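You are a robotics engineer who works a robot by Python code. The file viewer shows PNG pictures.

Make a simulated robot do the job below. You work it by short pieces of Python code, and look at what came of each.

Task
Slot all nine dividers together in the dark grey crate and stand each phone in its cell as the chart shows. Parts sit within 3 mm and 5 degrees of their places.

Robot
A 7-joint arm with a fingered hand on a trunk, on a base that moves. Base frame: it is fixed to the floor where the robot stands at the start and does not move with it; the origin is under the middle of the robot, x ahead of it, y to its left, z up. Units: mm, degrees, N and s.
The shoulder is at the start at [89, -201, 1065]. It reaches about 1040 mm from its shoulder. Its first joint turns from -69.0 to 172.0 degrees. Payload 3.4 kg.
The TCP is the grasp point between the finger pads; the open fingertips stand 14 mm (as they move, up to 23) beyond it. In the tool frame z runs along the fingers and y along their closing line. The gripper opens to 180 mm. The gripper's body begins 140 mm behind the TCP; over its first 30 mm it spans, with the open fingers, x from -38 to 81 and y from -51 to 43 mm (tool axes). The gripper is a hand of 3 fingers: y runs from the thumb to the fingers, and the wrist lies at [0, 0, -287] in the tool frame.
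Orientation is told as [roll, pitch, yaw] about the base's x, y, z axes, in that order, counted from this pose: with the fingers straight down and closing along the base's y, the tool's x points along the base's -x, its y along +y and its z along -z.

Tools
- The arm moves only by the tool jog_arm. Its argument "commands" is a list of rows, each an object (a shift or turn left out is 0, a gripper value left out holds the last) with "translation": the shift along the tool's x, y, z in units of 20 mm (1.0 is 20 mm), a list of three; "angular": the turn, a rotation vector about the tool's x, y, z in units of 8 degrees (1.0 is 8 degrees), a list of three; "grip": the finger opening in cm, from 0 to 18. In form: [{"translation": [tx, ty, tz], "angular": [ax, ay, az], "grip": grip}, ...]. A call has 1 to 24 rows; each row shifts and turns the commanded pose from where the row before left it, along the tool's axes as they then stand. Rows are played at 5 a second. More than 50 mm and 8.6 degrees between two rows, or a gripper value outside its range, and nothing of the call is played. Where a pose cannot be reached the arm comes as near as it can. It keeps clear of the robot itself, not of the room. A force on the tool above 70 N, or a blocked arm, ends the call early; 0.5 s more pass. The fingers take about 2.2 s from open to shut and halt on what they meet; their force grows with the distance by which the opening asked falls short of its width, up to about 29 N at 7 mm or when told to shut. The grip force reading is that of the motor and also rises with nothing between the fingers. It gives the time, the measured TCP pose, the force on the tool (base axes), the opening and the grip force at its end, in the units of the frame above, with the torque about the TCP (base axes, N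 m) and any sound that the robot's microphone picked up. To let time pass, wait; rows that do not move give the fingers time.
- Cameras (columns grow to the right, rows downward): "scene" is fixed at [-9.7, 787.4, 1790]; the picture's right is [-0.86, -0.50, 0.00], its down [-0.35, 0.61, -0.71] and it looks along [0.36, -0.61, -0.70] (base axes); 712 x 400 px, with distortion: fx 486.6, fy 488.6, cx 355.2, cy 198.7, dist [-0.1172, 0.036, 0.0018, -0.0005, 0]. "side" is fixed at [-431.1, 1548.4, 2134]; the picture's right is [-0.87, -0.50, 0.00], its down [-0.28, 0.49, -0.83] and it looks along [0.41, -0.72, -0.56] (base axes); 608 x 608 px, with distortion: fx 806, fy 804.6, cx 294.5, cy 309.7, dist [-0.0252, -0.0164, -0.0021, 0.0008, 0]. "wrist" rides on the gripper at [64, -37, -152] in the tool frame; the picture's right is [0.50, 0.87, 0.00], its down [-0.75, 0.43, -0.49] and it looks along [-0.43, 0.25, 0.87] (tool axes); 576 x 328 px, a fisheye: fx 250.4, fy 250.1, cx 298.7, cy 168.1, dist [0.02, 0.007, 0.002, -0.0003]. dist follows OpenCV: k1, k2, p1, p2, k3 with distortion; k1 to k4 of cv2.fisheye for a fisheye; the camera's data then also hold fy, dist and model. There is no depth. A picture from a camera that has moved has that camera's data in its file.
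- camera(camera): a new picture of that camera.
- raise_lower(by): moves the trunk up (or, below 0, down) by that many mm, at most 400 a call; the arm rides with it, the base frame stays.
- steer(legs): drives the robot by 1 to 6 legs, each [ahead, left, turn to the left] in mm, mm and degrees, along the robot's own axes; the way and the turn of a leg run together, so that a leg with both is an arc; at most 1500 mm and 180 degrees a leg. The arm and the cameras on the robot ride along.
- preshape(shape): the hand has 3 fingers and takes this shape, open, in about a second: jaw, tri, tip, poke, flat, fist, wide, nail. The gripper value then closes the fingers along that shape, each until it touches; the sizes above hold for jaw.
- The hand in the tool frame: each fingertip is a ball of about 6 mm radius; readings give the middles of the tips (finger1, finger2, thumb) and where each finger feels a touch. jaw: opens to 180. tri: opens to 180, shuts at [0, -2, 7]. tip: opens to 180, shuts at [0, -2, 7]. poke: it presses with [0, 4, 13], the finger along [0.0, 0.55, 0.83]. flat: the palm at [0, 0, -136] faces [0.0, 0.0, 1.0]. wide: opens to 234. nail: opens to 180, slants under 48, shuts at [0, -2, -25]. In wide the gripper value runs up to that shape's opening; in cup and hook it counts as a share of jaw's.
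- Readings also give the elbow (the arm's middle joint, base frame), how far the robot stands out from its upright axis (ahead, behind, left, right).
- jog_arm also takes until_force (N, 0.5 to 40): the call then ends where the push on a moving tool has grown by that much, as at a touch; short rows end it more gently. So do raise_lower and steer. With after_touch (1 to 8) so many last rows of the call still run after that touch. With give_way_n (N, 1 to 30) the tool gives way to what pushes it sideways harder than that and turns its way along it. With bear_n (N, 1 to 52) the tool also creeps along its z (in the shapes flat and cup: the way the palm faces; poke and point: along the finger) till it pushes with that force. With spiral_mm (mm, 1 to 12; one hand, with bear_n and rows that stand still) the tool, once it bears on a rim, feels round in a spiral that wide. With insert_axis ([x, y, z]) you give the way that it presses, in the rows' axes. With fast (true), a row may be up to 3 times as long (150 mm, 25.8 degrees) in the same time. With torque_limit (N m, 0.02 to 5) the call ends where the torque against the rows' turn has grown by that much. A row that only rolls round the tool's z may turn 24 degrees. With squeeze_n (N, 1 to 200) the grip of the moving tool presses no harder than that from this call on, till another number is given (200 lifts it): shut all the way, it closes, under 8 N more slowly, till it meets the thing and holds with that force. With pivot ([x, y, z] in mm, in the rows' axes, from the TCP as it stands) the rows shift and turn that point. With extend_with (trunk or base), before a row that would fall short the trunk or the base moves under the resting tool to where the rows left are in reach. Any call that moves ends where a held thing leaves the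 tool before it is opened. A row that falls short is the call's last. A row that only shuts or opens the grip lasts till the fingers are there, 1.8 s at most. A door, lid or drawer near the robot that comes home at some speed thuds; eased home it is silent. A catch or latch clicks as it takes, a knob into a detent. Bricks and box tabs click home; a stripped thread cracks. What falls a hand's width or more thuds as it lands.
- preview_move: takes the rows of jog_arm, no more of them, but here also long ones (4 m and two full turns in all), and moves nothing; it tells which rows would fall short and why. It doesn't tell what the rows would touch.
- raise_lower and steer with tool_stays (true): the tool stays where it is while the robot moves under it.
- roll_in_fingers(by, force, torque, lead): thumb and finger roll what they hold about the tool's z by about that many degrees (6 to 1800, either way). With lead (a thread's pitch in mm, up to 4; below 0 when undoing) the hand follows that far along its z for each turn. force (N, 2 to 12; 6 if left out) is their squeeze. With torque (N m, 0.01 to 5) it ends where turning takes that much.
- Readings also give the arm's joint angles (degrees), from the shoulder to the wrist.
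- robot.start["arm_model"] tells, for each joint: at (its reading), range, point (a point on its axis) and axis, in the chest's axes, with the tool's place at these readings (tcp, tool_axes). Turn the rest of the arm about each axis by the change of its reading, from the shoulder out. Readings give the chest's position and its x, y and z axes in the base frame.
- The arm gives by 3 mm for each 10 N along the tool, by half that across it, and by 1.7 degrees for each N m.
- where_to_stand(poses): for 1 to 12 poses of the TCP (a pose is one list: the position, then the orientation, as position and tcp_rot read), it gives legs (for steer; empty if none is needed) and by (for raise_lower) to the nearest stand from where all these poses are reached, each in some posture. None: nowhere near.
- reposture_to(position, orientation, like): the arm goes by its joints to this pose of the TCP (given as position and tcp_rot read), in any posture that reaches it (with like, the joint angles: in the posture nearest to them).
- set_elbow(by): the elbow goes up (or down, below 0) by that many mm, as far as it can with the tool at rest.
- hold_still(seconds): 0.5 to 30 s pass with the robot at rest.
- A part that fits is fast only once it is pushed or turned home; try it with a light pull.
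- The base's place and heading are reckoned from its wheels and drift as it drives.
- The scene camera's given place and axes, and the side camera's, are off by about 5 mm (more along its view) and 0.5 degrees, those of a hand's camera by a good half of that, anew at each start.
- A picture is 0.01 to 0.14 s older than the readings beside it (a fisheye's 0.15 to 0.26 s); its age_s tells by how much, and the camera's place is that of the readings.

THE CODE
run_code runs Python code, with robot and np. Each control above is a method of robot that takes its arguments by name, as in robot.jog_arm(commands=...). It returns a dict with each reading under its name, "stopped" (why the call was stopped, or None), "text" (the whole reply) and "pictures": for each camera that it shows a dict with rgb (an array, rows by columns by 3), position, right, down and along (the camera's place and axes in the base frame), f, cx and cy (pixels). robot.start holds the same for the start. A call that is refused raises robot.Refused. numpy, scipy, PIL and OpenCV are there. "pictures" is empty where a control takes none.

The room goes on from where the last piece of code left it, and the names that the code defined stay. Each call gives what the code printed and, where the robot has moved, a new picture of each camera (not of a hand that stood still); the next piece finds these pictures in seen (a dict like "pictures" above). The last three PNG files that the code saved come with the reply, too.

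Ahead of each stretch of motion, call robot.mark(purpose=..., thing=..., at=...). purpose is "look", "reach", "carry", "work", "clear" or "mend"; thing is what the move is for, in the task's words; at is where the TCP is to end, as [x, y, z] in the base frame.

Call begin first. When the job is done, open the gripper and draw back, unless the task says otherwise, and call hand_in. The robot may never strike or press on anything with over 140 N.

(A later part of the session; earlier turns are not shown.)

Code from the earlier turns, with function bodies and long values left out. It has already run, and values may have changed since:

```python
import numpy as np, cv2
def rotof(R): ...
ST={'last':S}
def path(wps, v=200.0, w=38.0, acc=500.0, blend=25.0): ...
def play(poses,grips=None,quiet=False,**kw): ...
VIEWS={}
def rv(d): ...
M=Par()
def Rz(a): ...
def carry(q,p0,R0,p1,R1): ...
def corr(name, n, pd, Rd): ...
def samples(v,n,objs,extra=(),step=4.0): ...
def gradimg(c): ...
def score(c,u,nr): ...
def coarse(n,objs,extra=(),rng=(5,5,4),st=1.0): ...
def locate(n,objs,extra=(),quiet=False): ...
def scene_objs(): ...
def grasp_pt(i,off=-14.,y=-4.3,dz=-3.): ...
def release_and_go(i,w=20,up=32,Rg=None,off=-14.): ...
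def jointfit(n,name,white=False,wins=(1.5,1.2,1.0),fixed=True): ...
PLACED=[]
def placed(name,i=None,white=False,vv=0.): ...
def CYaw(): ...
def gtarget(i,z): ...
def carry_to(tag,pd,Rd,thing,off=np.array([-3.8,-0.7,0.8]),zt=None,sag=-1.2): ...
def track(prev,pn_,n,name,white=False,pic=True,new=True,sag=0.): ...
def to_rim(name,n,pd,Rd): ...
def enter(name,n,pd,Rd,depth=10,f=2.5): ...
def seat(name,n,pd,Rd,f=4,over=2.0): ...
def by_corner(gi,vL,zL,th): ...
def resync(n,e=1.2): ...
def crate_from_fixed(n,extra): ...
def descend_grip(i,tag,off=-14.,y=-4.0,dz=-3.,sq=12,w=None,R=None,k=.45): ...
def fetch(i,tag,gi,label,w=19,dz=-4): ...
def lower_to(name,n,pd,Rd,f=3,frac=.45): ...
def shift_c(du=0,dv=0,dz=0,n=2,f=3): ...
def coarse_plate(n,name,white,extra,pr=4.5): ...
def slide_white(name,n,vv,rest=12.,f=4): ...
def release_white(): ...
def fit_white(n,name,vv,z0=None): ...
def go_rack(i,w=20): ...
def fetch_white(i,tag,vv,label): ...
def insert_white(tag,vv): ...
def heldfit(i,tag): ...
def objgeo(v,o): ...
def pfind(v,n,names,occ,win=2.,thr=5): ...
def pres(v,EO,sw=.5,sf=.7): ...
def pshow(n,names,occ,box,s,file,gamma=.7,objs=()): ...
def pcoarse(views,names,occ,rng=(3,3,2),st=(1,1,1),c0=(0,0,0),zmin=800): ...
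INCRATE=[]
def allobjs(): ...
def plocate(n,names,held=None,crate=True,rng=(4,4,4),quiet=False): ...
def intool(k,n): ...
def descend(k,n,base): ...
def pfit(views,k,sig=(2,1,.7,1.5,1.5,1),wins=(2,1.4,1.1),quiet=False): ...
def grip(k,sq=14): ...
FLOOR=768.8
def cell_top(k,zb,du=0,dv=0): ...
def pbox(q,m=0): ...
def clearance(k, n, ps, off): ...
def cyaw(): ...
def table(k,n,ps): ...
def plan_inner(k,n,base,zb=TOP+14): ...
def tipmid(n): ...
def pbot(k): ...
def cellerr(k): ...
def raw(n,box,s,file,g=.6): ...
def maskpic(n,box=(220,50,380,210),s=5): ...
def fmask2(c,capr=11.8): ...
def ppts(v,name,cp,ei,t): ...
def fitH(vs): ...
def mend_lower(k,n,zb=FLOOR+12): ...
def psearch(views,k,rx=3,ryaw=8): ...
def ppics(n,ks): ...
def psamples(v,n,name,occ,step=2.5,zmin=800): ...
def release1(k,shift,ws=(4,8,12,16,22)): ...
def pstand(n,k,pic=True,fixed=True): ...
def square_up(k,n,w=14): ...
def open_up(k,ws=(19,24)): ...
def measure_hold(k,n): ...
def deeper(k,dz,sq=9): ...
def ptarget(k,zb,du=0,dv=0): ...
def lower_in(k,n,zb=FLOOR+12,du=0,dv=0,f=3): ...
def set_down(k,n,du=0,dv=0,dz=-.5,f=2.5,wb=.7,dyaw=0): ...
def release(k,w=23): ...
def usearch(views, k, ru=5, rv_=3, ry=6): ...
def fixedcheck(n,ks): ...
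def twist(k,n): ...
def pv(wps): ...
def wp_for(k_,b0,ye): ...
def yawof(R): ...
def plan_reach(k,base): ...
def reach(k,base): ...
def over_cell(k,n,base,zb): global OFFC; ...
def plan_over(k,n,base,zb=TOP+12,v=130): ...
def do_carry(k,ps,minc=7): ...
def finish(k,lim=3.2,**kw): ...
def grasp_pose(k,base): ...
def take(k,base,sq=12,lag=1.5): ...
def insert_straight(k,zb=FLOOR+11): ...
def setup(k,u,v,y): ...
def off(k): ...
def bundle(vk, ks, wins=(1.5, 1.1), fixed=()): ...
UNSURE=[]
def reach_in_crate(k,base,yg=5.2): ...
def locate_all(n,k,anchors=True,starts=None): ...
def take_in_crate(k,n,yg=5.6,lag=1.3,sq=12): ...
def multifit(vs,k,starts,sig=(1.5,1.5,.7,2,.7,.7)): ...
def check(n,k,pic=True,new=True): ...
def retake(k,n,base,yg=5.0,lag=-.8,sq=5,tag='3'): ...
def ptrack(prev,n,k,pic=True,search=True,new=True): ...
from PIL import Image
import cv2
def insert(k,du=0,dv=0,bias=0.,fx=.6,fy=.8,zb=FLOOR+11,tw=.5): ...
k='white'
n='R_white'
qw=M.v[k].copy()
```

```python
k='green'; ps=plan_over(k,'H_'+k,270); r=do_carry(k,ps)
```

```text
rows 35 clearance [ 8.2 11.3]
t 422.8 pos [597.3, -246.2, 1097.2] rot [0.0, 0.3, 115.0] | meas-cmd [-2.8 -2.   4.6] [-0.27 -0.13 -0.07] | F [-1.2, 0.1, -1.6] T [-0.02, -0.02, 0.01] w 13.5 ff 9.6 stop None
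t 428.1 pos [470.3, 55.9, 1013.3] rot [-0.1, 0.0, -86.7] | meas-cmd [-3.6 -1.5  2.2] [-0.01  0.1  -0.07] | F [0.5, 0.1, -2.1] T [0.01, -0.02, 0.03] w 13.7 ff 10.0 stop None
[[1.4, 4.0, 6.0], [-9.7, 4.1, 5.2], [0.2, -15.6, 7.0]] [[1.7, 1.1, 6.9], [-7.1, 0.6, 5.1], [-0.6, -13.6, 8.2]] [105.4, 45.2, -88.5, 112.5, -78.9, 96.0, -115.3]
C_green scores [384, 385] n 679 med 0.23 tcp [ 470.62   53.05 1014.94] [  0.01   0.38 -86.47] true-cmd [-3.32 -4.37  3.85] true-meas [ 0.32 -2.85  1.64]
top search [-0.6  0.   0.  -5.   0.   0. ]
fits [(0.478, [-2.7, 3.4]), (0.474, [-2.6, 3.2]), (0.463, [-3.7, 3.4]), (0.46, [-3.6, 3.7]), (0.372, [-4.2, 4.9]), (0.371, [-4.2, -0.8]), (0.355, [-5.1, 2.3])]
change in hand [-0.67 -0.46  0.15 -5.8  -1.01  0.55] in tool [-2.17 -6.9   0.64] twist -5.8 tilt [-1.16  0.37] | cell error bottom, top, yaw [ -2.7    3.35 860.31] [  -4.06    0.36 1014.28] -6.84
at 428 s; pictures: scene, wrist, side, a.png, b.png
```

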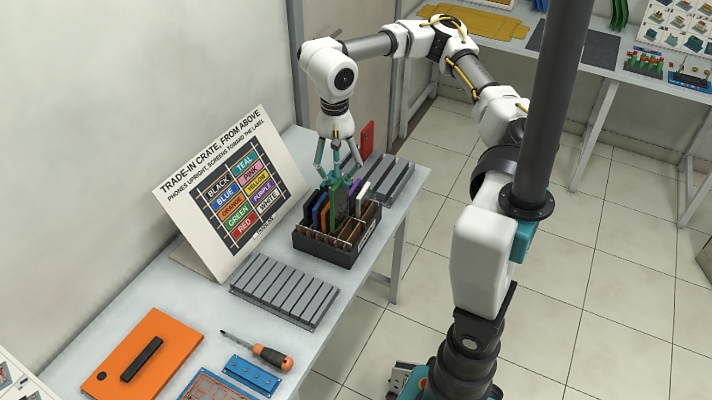

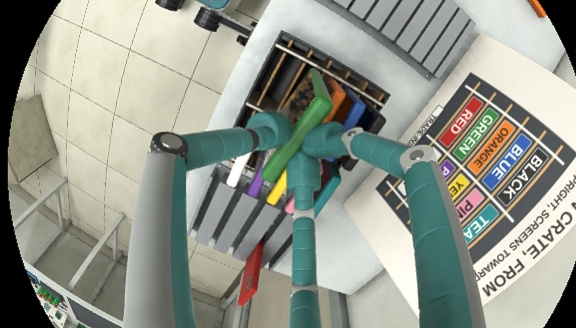

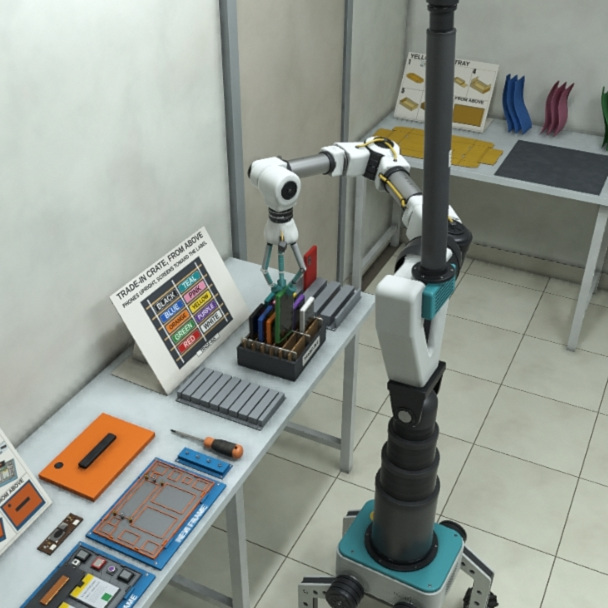

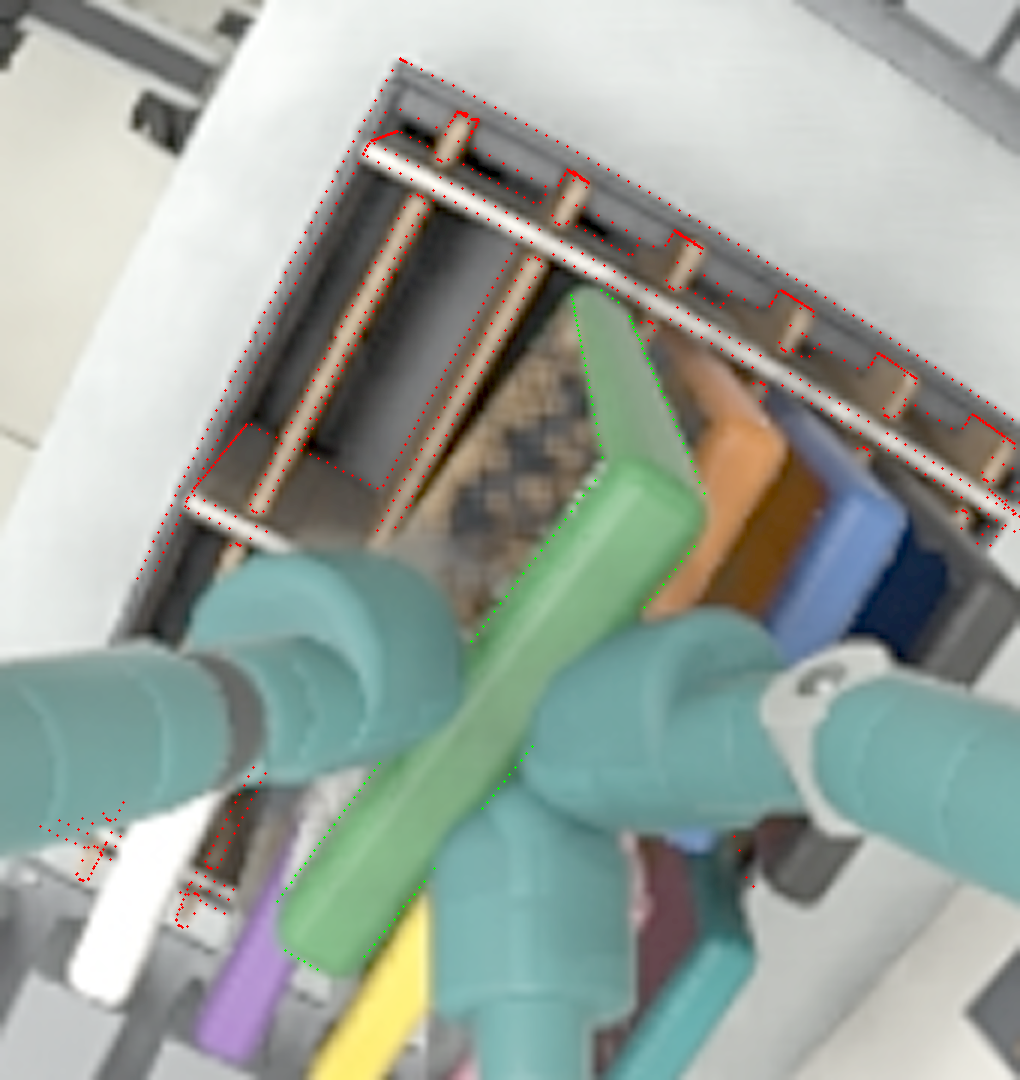

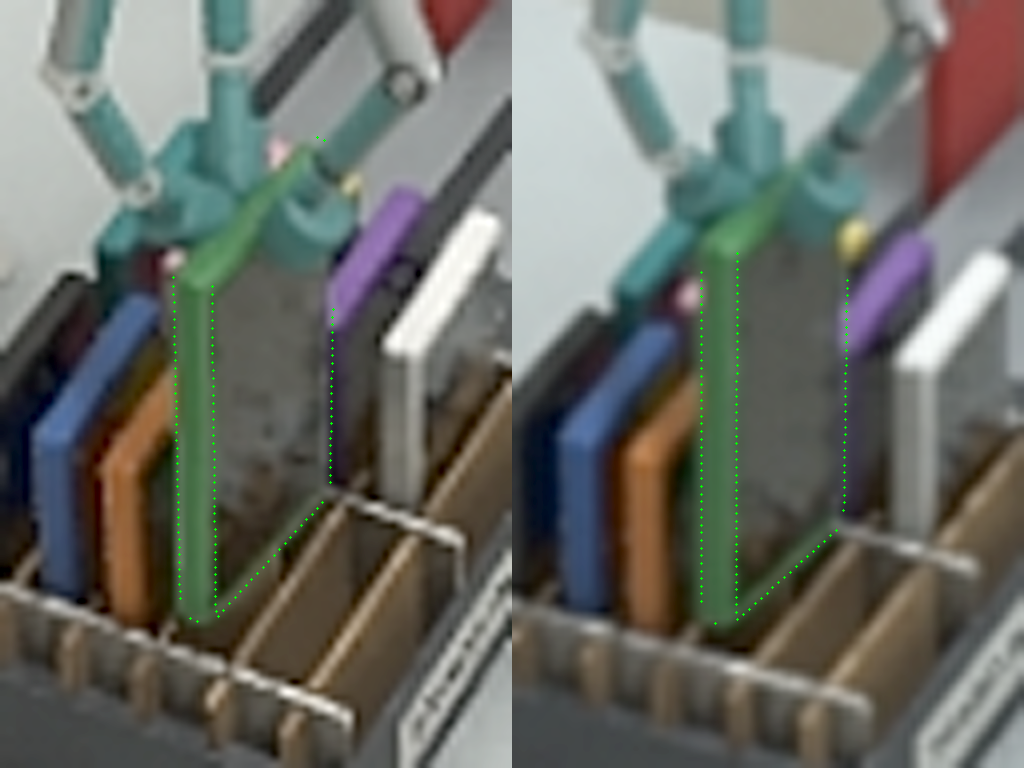

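```python
r=insert('green',du=.3,dv=-.2,bias=.0,tw=.5)
```

```text
shift [  4.   -1.  -80.5]
t 432.5 pos [476.0, 53.5, 934.7] rot [-0.2, -0.7, -82.5] | meas-cmd [-2.  -2.9  4.2] [-0.01 -0.17  0.19] | F [0.3, 0.5, -1.9] T [-0.02, 0.01, 0.0] w 13.6 ff 10.2 stop None
[[1.4, 4.0, 6.0], [-9.7, 4.1, 5.2], [0.2, -15.6, 7.0]]
E_green scores [468, 350] n 814 med 0.22 tcp [475.44  51.41 934.99] [ -0.19  -0.17 -82.38] true-cmd [-2.54 -5.    4.45] true-meas [-0.56 -2.09  0.29]
fits [(0.565, [5.0, -0.4]), (0.549, [4.4, 0.2]), (0.526, [3.6, 0.5])]
change in hand [-0.06  0.35  0.62  0.32 -0.01  1.32] in tool [-1.82 -6.92  0.02] twist -5.5 tilt [-0.61  1.55] | cell error bottom, top, yaw [  4.98  -0.35 781.06] [  0.75  -1.81 934.99] -2.43
at 432 s; pictures: scene, wrist, side, a.png, b.png
```

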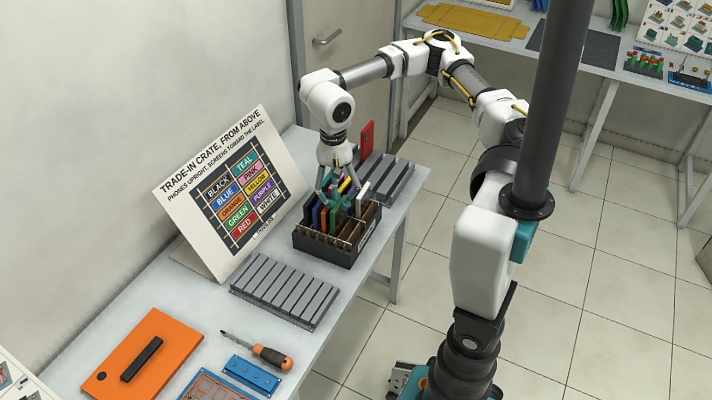

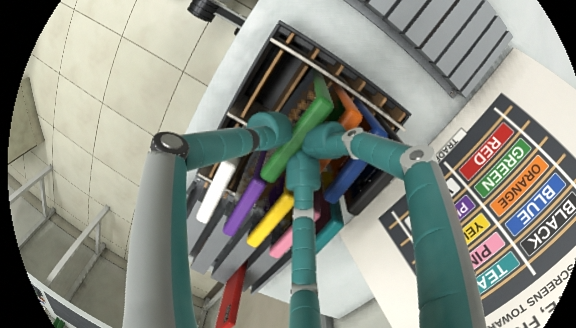

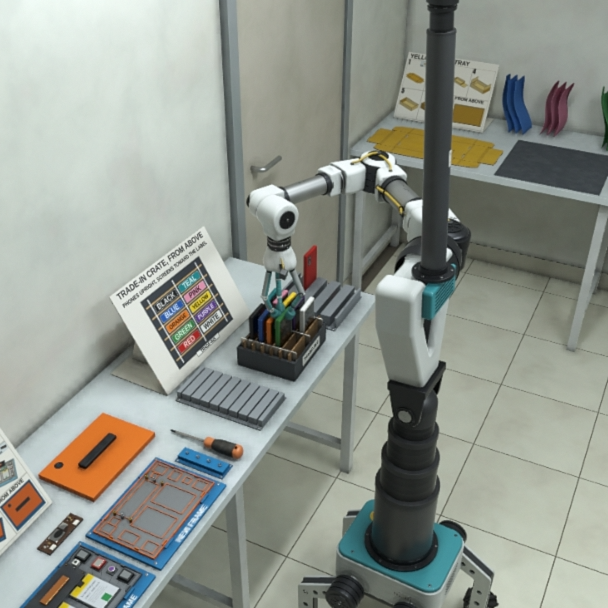

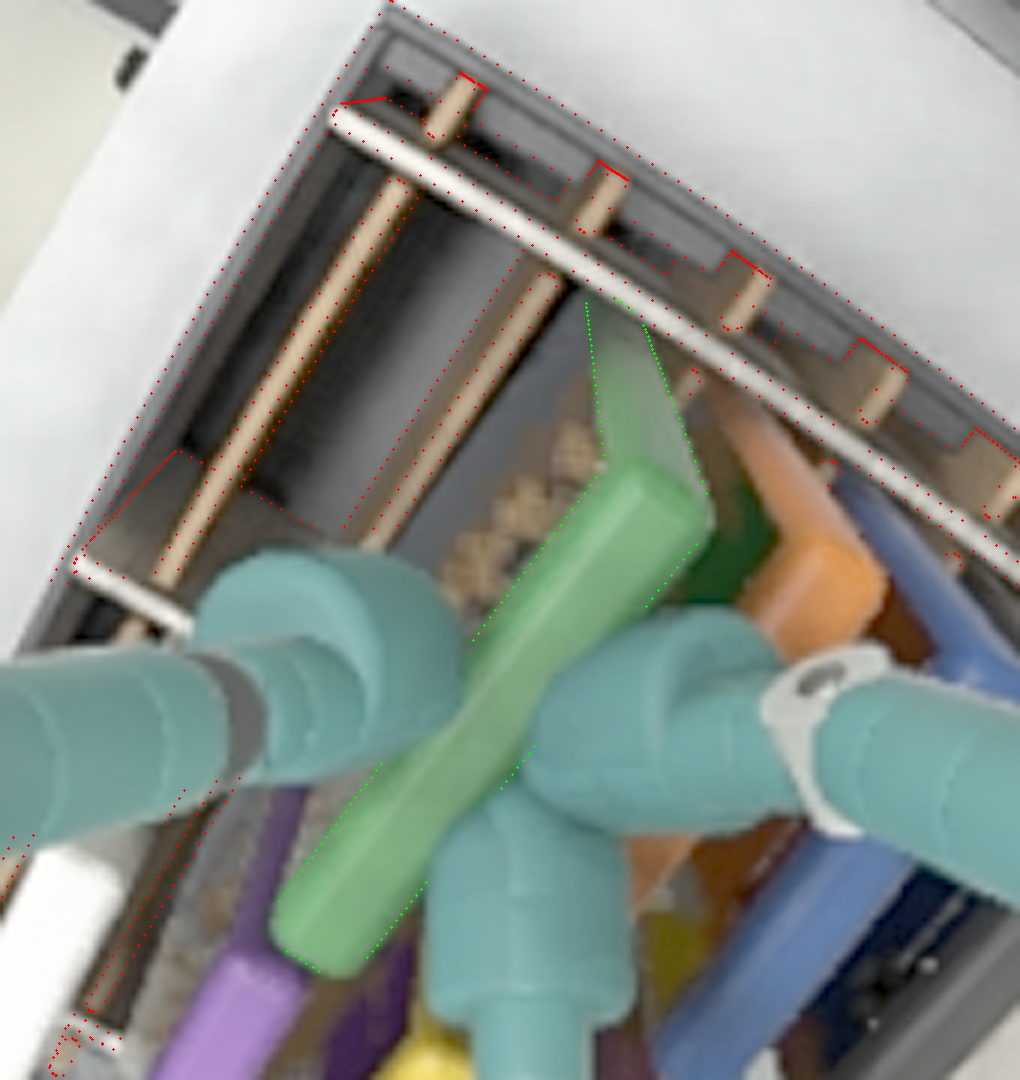

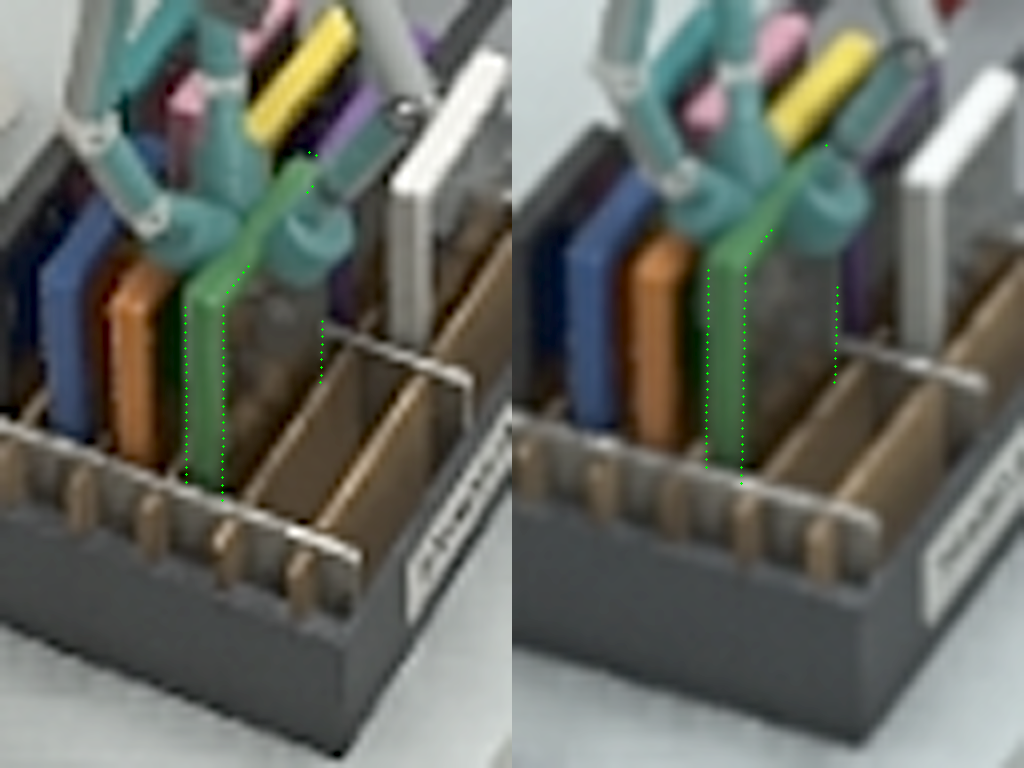

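```python
k='green'; n='E_green'; qg=M.v[k].copy()
print('wrist'); multifit([n],k,[(0,0,0,0,0,d) for d in(-1.5,-.8,0,.5)],sig=(1.5,1.5,.6,2,.7,1.2)); M.v[k]=qg.copy()
print('fixed'); multifit(['sc'+n,'sd'+n],k,[(0,0,0,0,0,d) for d in(-1.5,-.8,0,.5)],sig=(.4,.4,.4,.5,.3,1.2)); M.v[k]=qg.copy()
for kk in['white','purple']:
    q=M.v[kk].copy(); print(kk,'was',off(kk)); multifit([n,'sc'+n,'sd'+n],kk,[(d,0,0,y,0,0) for d in(-1.5,0,1.5) for y in(-1,1)],sig=(2,1.5,.3,2,.02,.02))
pshow(n,INCRATE,allobjs(),(185,130,315,270),7,'a.png',.6,objs=[('crate',)]+PLACED)
ims=[]
for n in['C_green','E_green']:
    c=VIEWS[n]['rgb'][62:115,298:342]; ims.append(cv2.resize((255*(c/255.)**.6).astype(np.uint8),None,fx=14,fy=14,interpolation=cv2.INTER_CUBIC))
Image.fromarray(np.hstack(ims)).save('b.png')
```

```text
wrist
1.366 [ 468.76   48.74  935.41 -177.86   -0.8     1.35] [  4.39   0.24 781.47] [  0.69  -1.75 935.41] -2.43
1.376 [ 468.76   48.82  935.38 -177.9    -0.54    1.51] [  4.82  -0.39 781.44] [  0.69  -1.67 935.38] -2.47
1.377 [ 468.76   48.81  935.37 -177.9    -0.52    1.55] [  4.91  -0.45 781.43] [  0.69  -1.67 935.37] -2.47
1.377 [ 468.76   48.81  935.36 -177.9    -0.51    1.57] [  4.97  -0.49 781.43] [  0.69  -1.67 935.36] -2.47
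fixed
1.372 [ 468.84   48.76  934.94 -178.1    -0.63    1.23] [  4.14  -0.19 780.98] [  0.77  -1.73 934.94] -2.67
1.369 [ 468.82   48.73  934.95 -178.1    -0.62    1.32] [  4.37  -0.27 781.  ] [  0.74  -1.76 934.95] -2.67
1.367 [ 468.78   48.7   934.95 -178.1    -0.59    1.42] [  4.58  -0.37 781.01] [  0.7   -1.78 934.95] -2.67
1.372 [ 468.75   48.68  934.96 -177.98   -0.58    1.66] [  5.18  -0.43 781.03] [  0.67  -1.8  934.96] -2.55
white was [-0.6, 0.4, 0.9]
2.128 [446.31 -36.14 922.37 186.05  -0.     0.  ] [ -1.22   1.05 768.37] [ -1.22   1.05 922.37] 1.48
2.377 [446.17 -36.03 922.4  186.69   0.     0.  ] [ -1.35   1.17 768.4 ] [ -1.36   1.17 922.4 ] 2.12
2.127 [446.32 -36.15 922.37 186.05  -0.     0.  ] [ -1.21   1.04 768.37] [ -1.22   1.04 922.37] 1.48
2.122 [446.29 -36.09 922.43 186.17  -0.     0.  ] [ -1.24   1.11 768.43] [ -1.25   1.11 922.43] 1.6
1.714 [447.49 -35.13 922.65 182.3   -0.     0.  ] [  0.03   1.96 768.65] [  0.03   1.96 922.65] -2.27
1.784 [447.86 -36.9  922.44 187.85  -0.     0.  ] [  0.26   0.17 768.44] [  0.26   0.17 922.44] 3.28
purple was [-0.08, 0.02, 0.94]
1.391 [ 473.55  -35.6   922.64 -176.11    0.     -0.  ] [ -1.26  -0.57 768.64] [ -1.26  -0.57 922.64] -0.68
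1.367 [ 473.03  -33.63  922.58 -174.96    0.      0.  ] [ -1.62   1.43 768.58] [ -1.62   1.43 922.58] 0.47
1.443 [ 474.74  -34.38  922.4  -173.75   -0.     -0.  ] [  0.02   0.54 768.4 ] [  0.02   0.54 922.4 ] 1.68
1.408 [ 475.01  -35.69  922.51 -173.85    0.     -0.  ] [  0.18  -0.78 768.51] [  0.18  -0.78 922.51] 1.58
1.187 [ 475.73  -33.61  922.62 -177.78   -0.      0.  ] [  1.07   1.23 768.62] [  1.06   1.23 922.62] -2.35
1.409 [ 475.13  -34.84  922.55 -173.14    0.     -0.  ] [  0.37   0.05 768.55] [  0.37   0.05 922.55] 2.29
at 432 s; pictures: a.png, b.png
```

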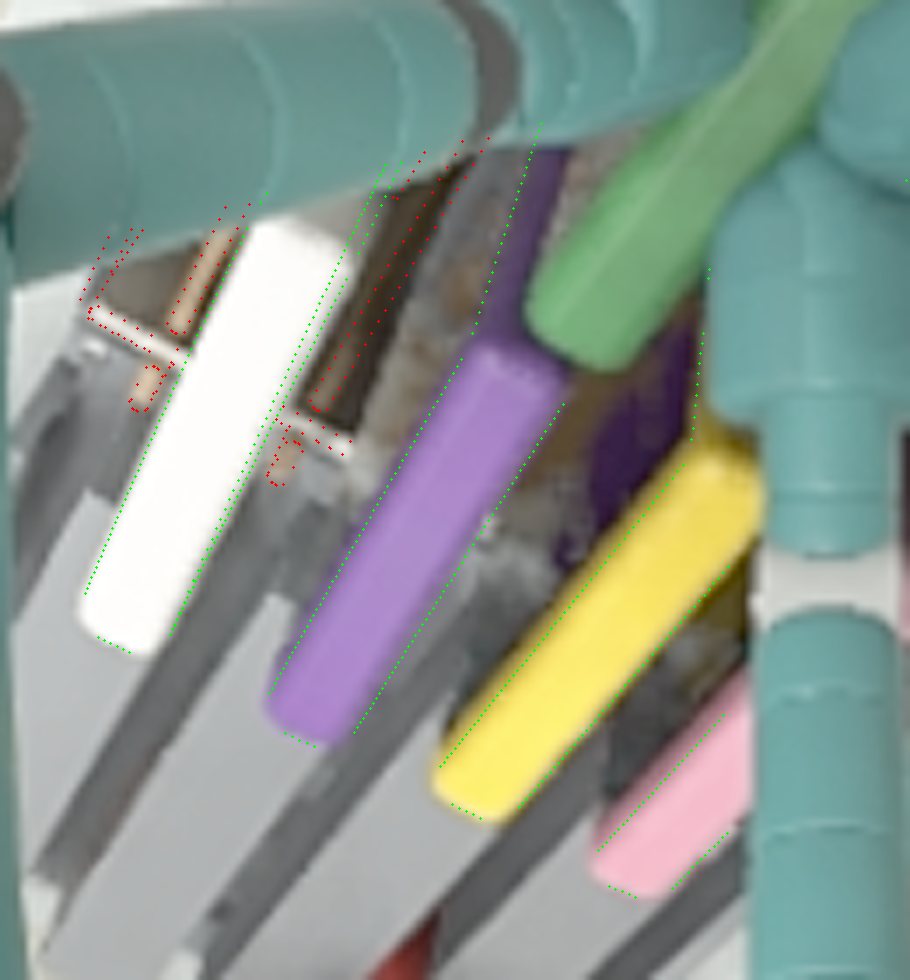

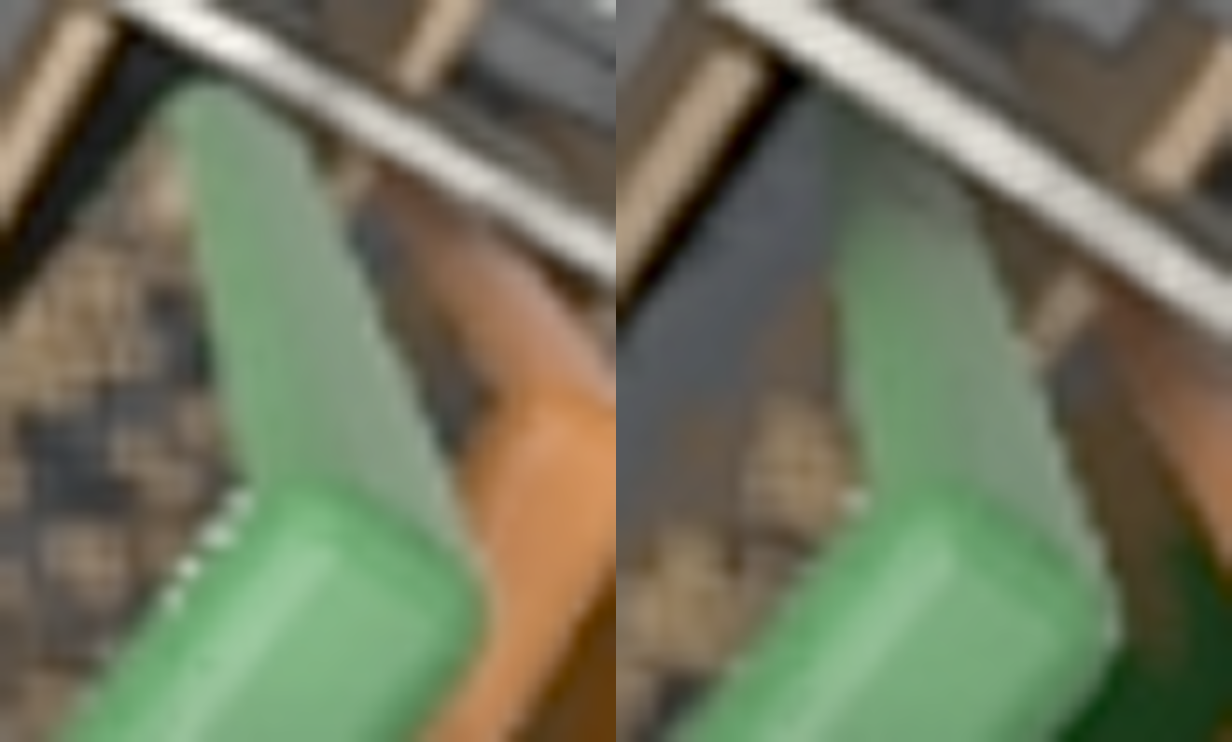

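```python
UNSURE[:]=[]
setup('white',-1.25,1.1,1.7); setup('purple',-.3,0.1,1.1)
def upright(k,n,n2,du,dv,zb,rx,ry):
    q=M.v[k].copy(); Rd=Rz(q[3])@rv([rx,ry,0]); Hh=M.v['pdim'][2]
    pd=cell_top(k,zb,du,dv)-[0,0,Hh]+Rd[:,2]*Hh
    pn,Rn=corr(k,n,pd,Rd); mid=pn.copy(); mid[2]=ST['p'][2]-4
    print('shift',(pn-ST['p']).round(1),rotof(Rn).round(2))
    robot.mark(purpose='carry',thing=k+' phone upright in its cell',at=pn.round(1).tolist())
    ps=path([(mid,Rn),(pn,Rn)],v=10,w=3,acc=30,blend=1); r=play(ps+[ps[-1]],until_force=3); print(r['fingertips'])
    ptrack(n,n2,k,search=False)
    if r['stopped']: resync(n2,3.0)
    return r
M.v['green'][5]=1.5
r=upright('green','E_green','E2_green',du=.9,dv=-.3,zb=FLOOR+4.5,rx=-.35,ry=.2)
```

```text
shift [-0.5  0.5 -7.9] [ -1.68  -0.81 -82.67]
t 434.4 pos [474.5, 53.4, 923.2] rot [-1.7, -1.0, -82.4] | meas-cmd [-3.  -3.6  0.5] [-0.19 -0.01  0.27] | F [-0.6, -0.4, -2.1] T [-0.01, -0.01, -0.02] w 13.6 ff 10.0 stop None
[[1.4, 4.0, 6.0], [-9.7, 4.1, 5.2], [0.2, -15.6, 7.0]]
E2_green scores [529, 394] n 989 med 0.26 tcp [475.79  52.12 924.64] [ -1.45  -0.59 -82.33] true-cmd [-1.72 -4.84  1.96] true-meas [ 1.29 -1.28  1.44]
fits [(0.566, [1.6, -0.6]), (0.551, [2.0, -0.9]), (0.551, [0.8, -0.1])]
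change in hand [-0.06  0.19  0.41 -0.15 -0.06 -0.09] in tool [-1.63 -6.96 -0.38] twist -5.6 tilt [-0.13  0.2 ] | cell error bottom, top, yaw [  1.65  -0.61 771.21] [  1.11  -0.93 925.21] -2.54
at 434 s; pictures: scene, wrist, side, a.png, b.png
```

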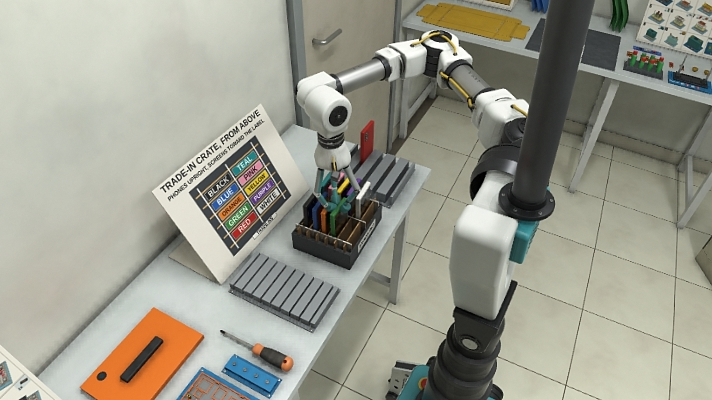

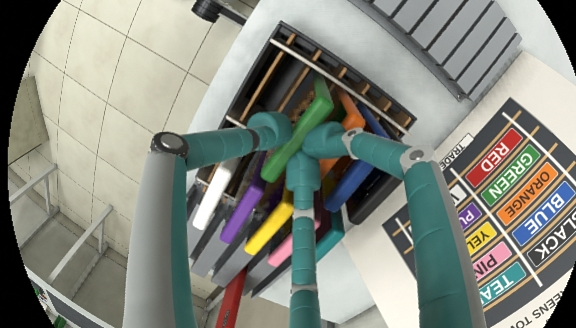

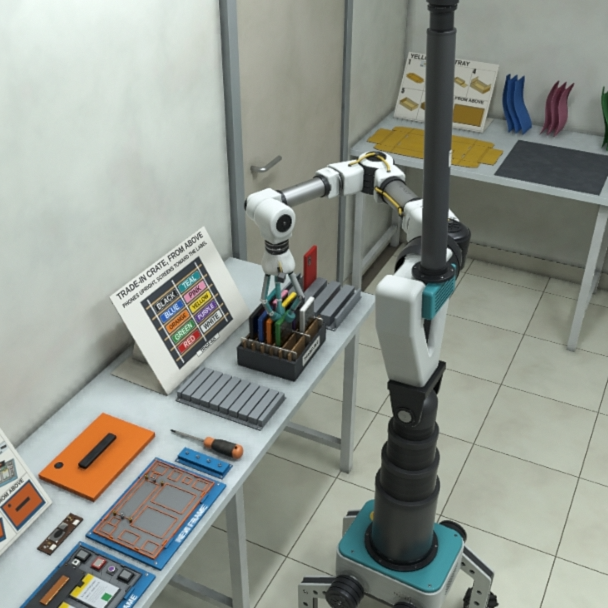

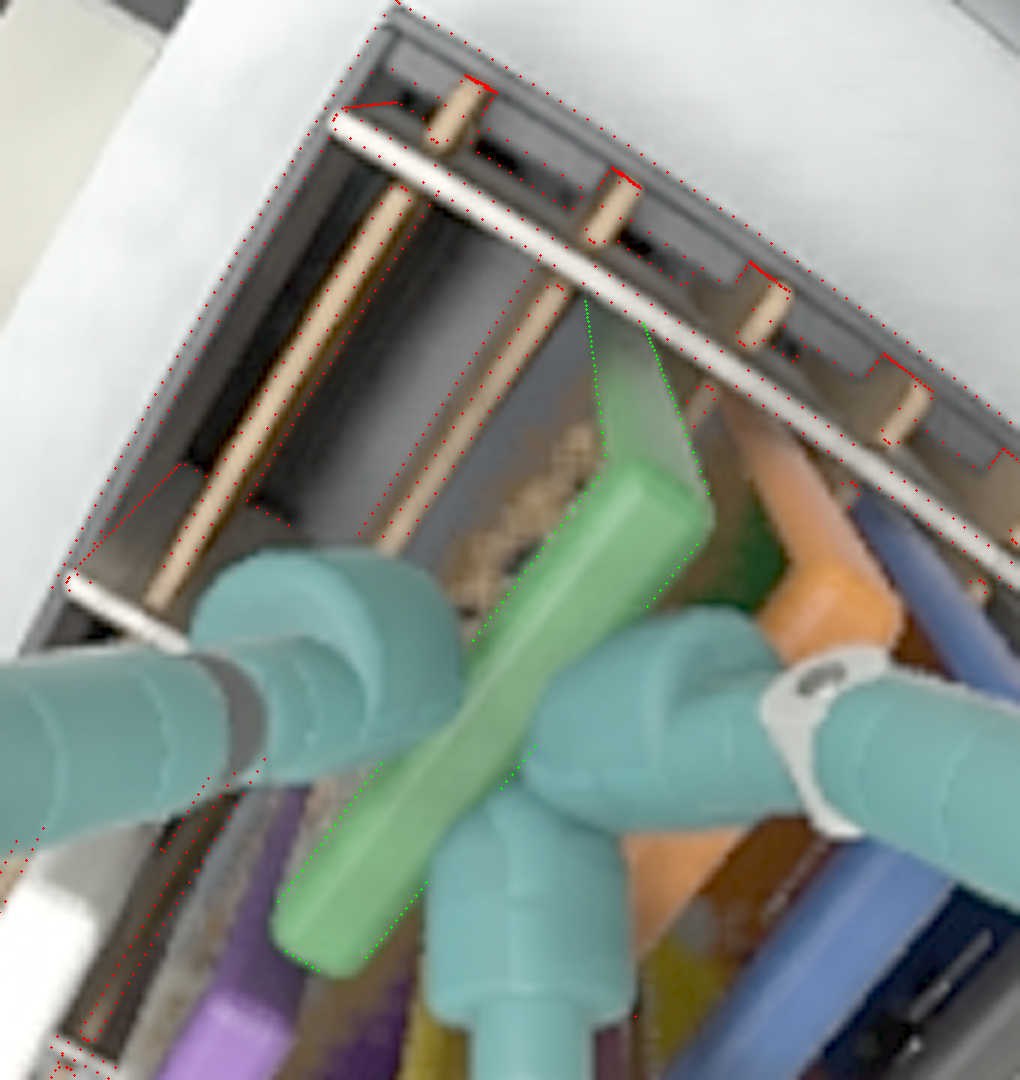

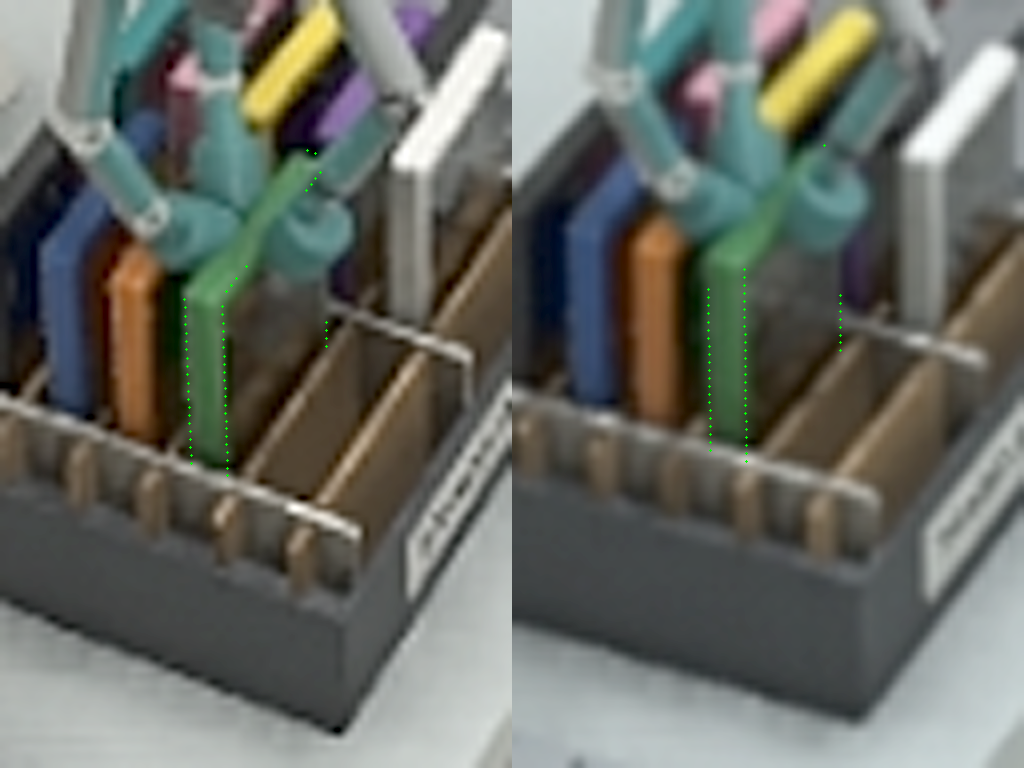

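```python
k='green'
pn=ST['p']+Rz(cyaw())@np.array([.5,.2,0])-[0,0,1.7]
robot.mark(purpose='carry',thing='green phone onto the floor of its cell',at=pn.round(1).tolist())
ps=path([(pn,ST['R'])],v=6,acc=30); r=play(ps+[ps[-1]]*2,until_force=2.5)
ptrack('E2_green','F_green',k,search=False)
if r['stopped']: resync('F_green',3.0)
```

```text
t 435.5 pos [476.3, 54.6, 923.7] rot [-1.7, -1.0, -82.4] | meas-cmd [-1.7 -2.6  2.7] [-0.19 -0.01  0.27] | F [0.0, 0.5, -0.2] T [0.01, 0.02, 0.02] w 13.2 ff 9.5 stop None
F_green scores [539, 384] n 993 med 0.24 tcp [475.62  53.1  923.42] [ -1.46  -0.64 -82.32] true-cmd [-2.37 -4.1   2.44] true-meas [-0.68 -1.5  -0.28]
fits [(0.529, [0.8, 0.4]), (0.525, [1.6, -0.5]), (0.525, [0.4, 0.7])]
change in hand [ 0.07  0.16  0.2   0.34  0.03 -0.29] in tool [-1.48 -6.92 -0.59] twist -5.3 tilt [-0.05 -0.1 ] | cell error bottom, top, yaw [  0.79   0.35 770.2 ] [  1.06   0.21 924.2 ] -2.19
at 436 s; pictures: scene, wrist, side, a.png, b.png
```

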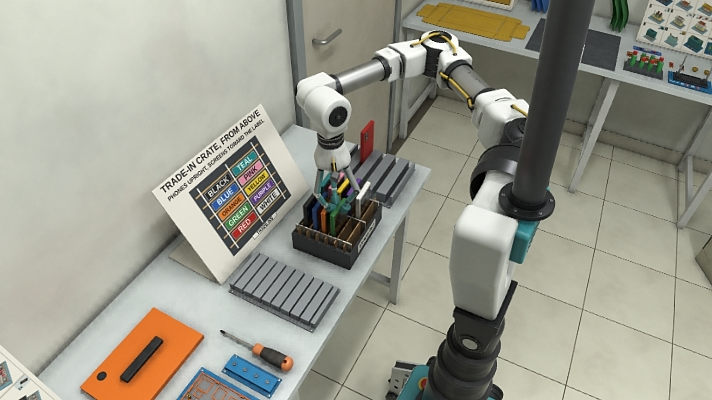

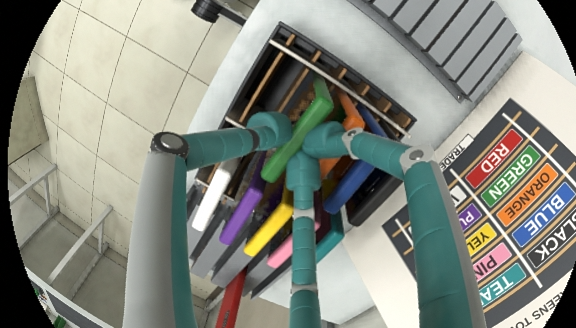

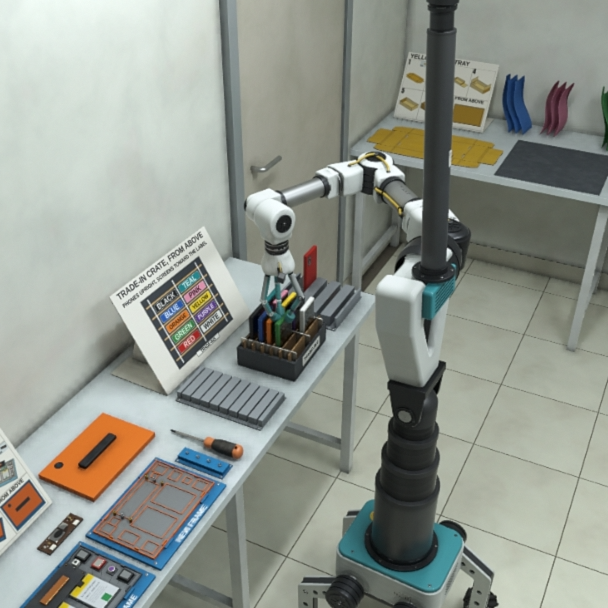

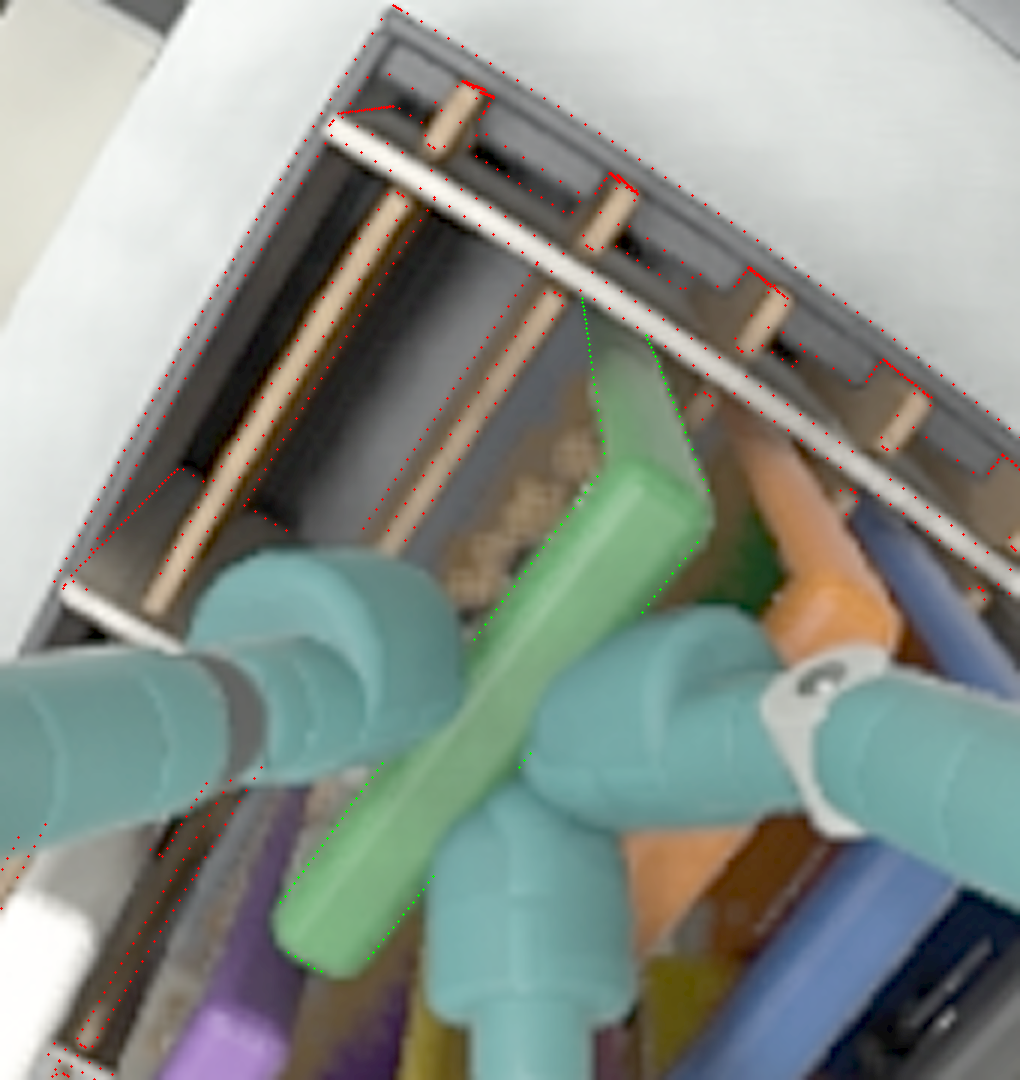

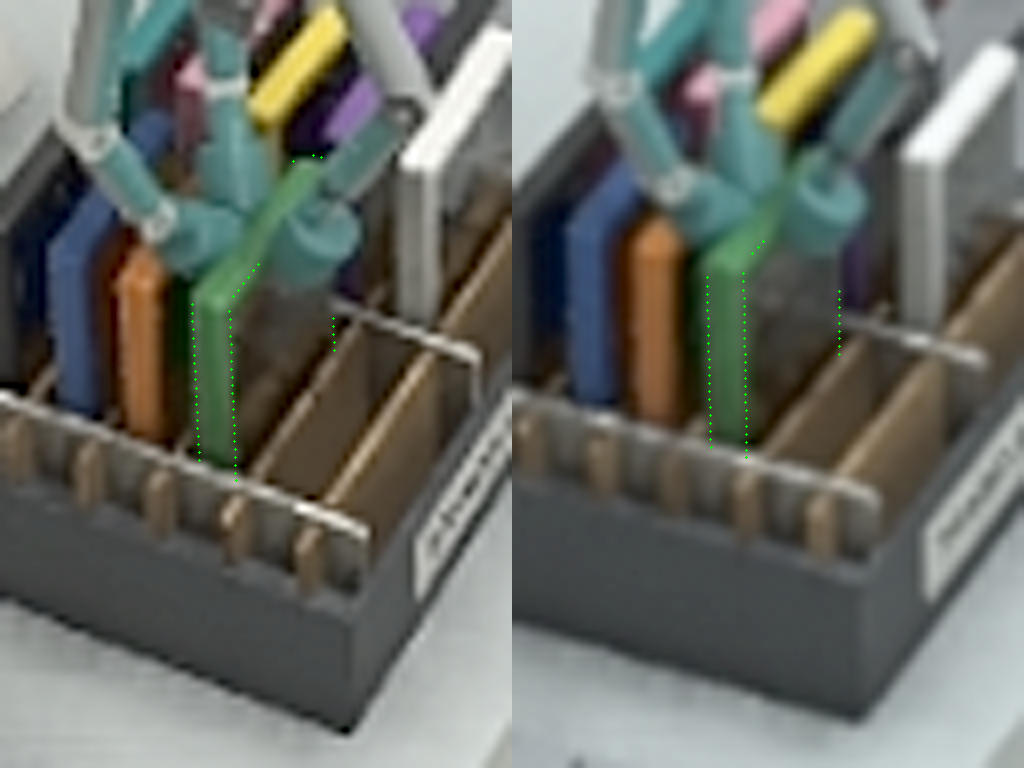

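```python
r=release('green'); check('R_green','green')
k='green'; q=M.v[k].copy(); multifit(['R_green'],k,[(du,0,0,dy,0,ry) for du in(-1.5,0,1.5) for dy,ry in((0,0),(1,.8))],sig=(2,1.5,.4,2,.1,1.)); M.v[k]=q
```

```text
t 438.3 pos [475.3, 53.9, 948.7] rot [-1.7, -1.0, -82.4] | meas-cmd [-2.7 -3.3  1.7] [-0.19 -0.01  0.27] | F [0.3, -0.4, 0.0] T [0.03, -0.02, 0.01] w 23.8 ff 0.0 stop None
[[14.6, 9.1, 6.6], [-14.8, 9.3, 6.9], [0.0, -17.2, 6.9]] None
R_green scores [510, 359] n 945 med 0.24 tcp [476.25  52.09 947.87] [ -1.59  -0.54 -82.36] true-cmd [-1.74 -5.11  0.89] true-meas [ 0.95 -1.81 -0.83]
green stands off by [-2.02, 0.34, 0.25] score 0.544 | others [(np.float64(0.475), [-1.81, -0.24, -0.83]), (np.float64(0.359), [-1.46, -0.68, -2.06])]
1.237 [ 463.34   52.11  922.64 -175.42   -0.01    0.27] [ -3.74   2.07 768.64] [ -4.45   2.05 922.64] 0.01
1.269 [ 464.31   50.4   922.88 -172.88    0.      2.17] [  2.2    0.52 768.99] [ -3.62   0.26 922.88] 2.55
1.445 [ 465.77   50.37  923.02 -175.51   -0.      0.3 ] [ -1.35   0.13 769.02] [ -2.17   0.12 923.02] -0.08
1.44 [ 465.77   50.28  922.99 -175.47   -0.01    0.53] [ -0.75   0.05 768.99] [ -2.18   0.03 922.99] -0.04
1.426 [ 465.97   50.39  922.9  -175.3    -0.02    0.1 ] [ -1.7    0.16 768.9 ] [ -1.96   0.12 922.9 ] 0.13
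1.069 [ 467.56   50.42  922.64 -172.49    0.01    0.61] [  1.25   0.09 768.65] [ -0.38   0.02 922.64] 2.94
at 438 s; pictures: scene, wrist, side, a.png
```

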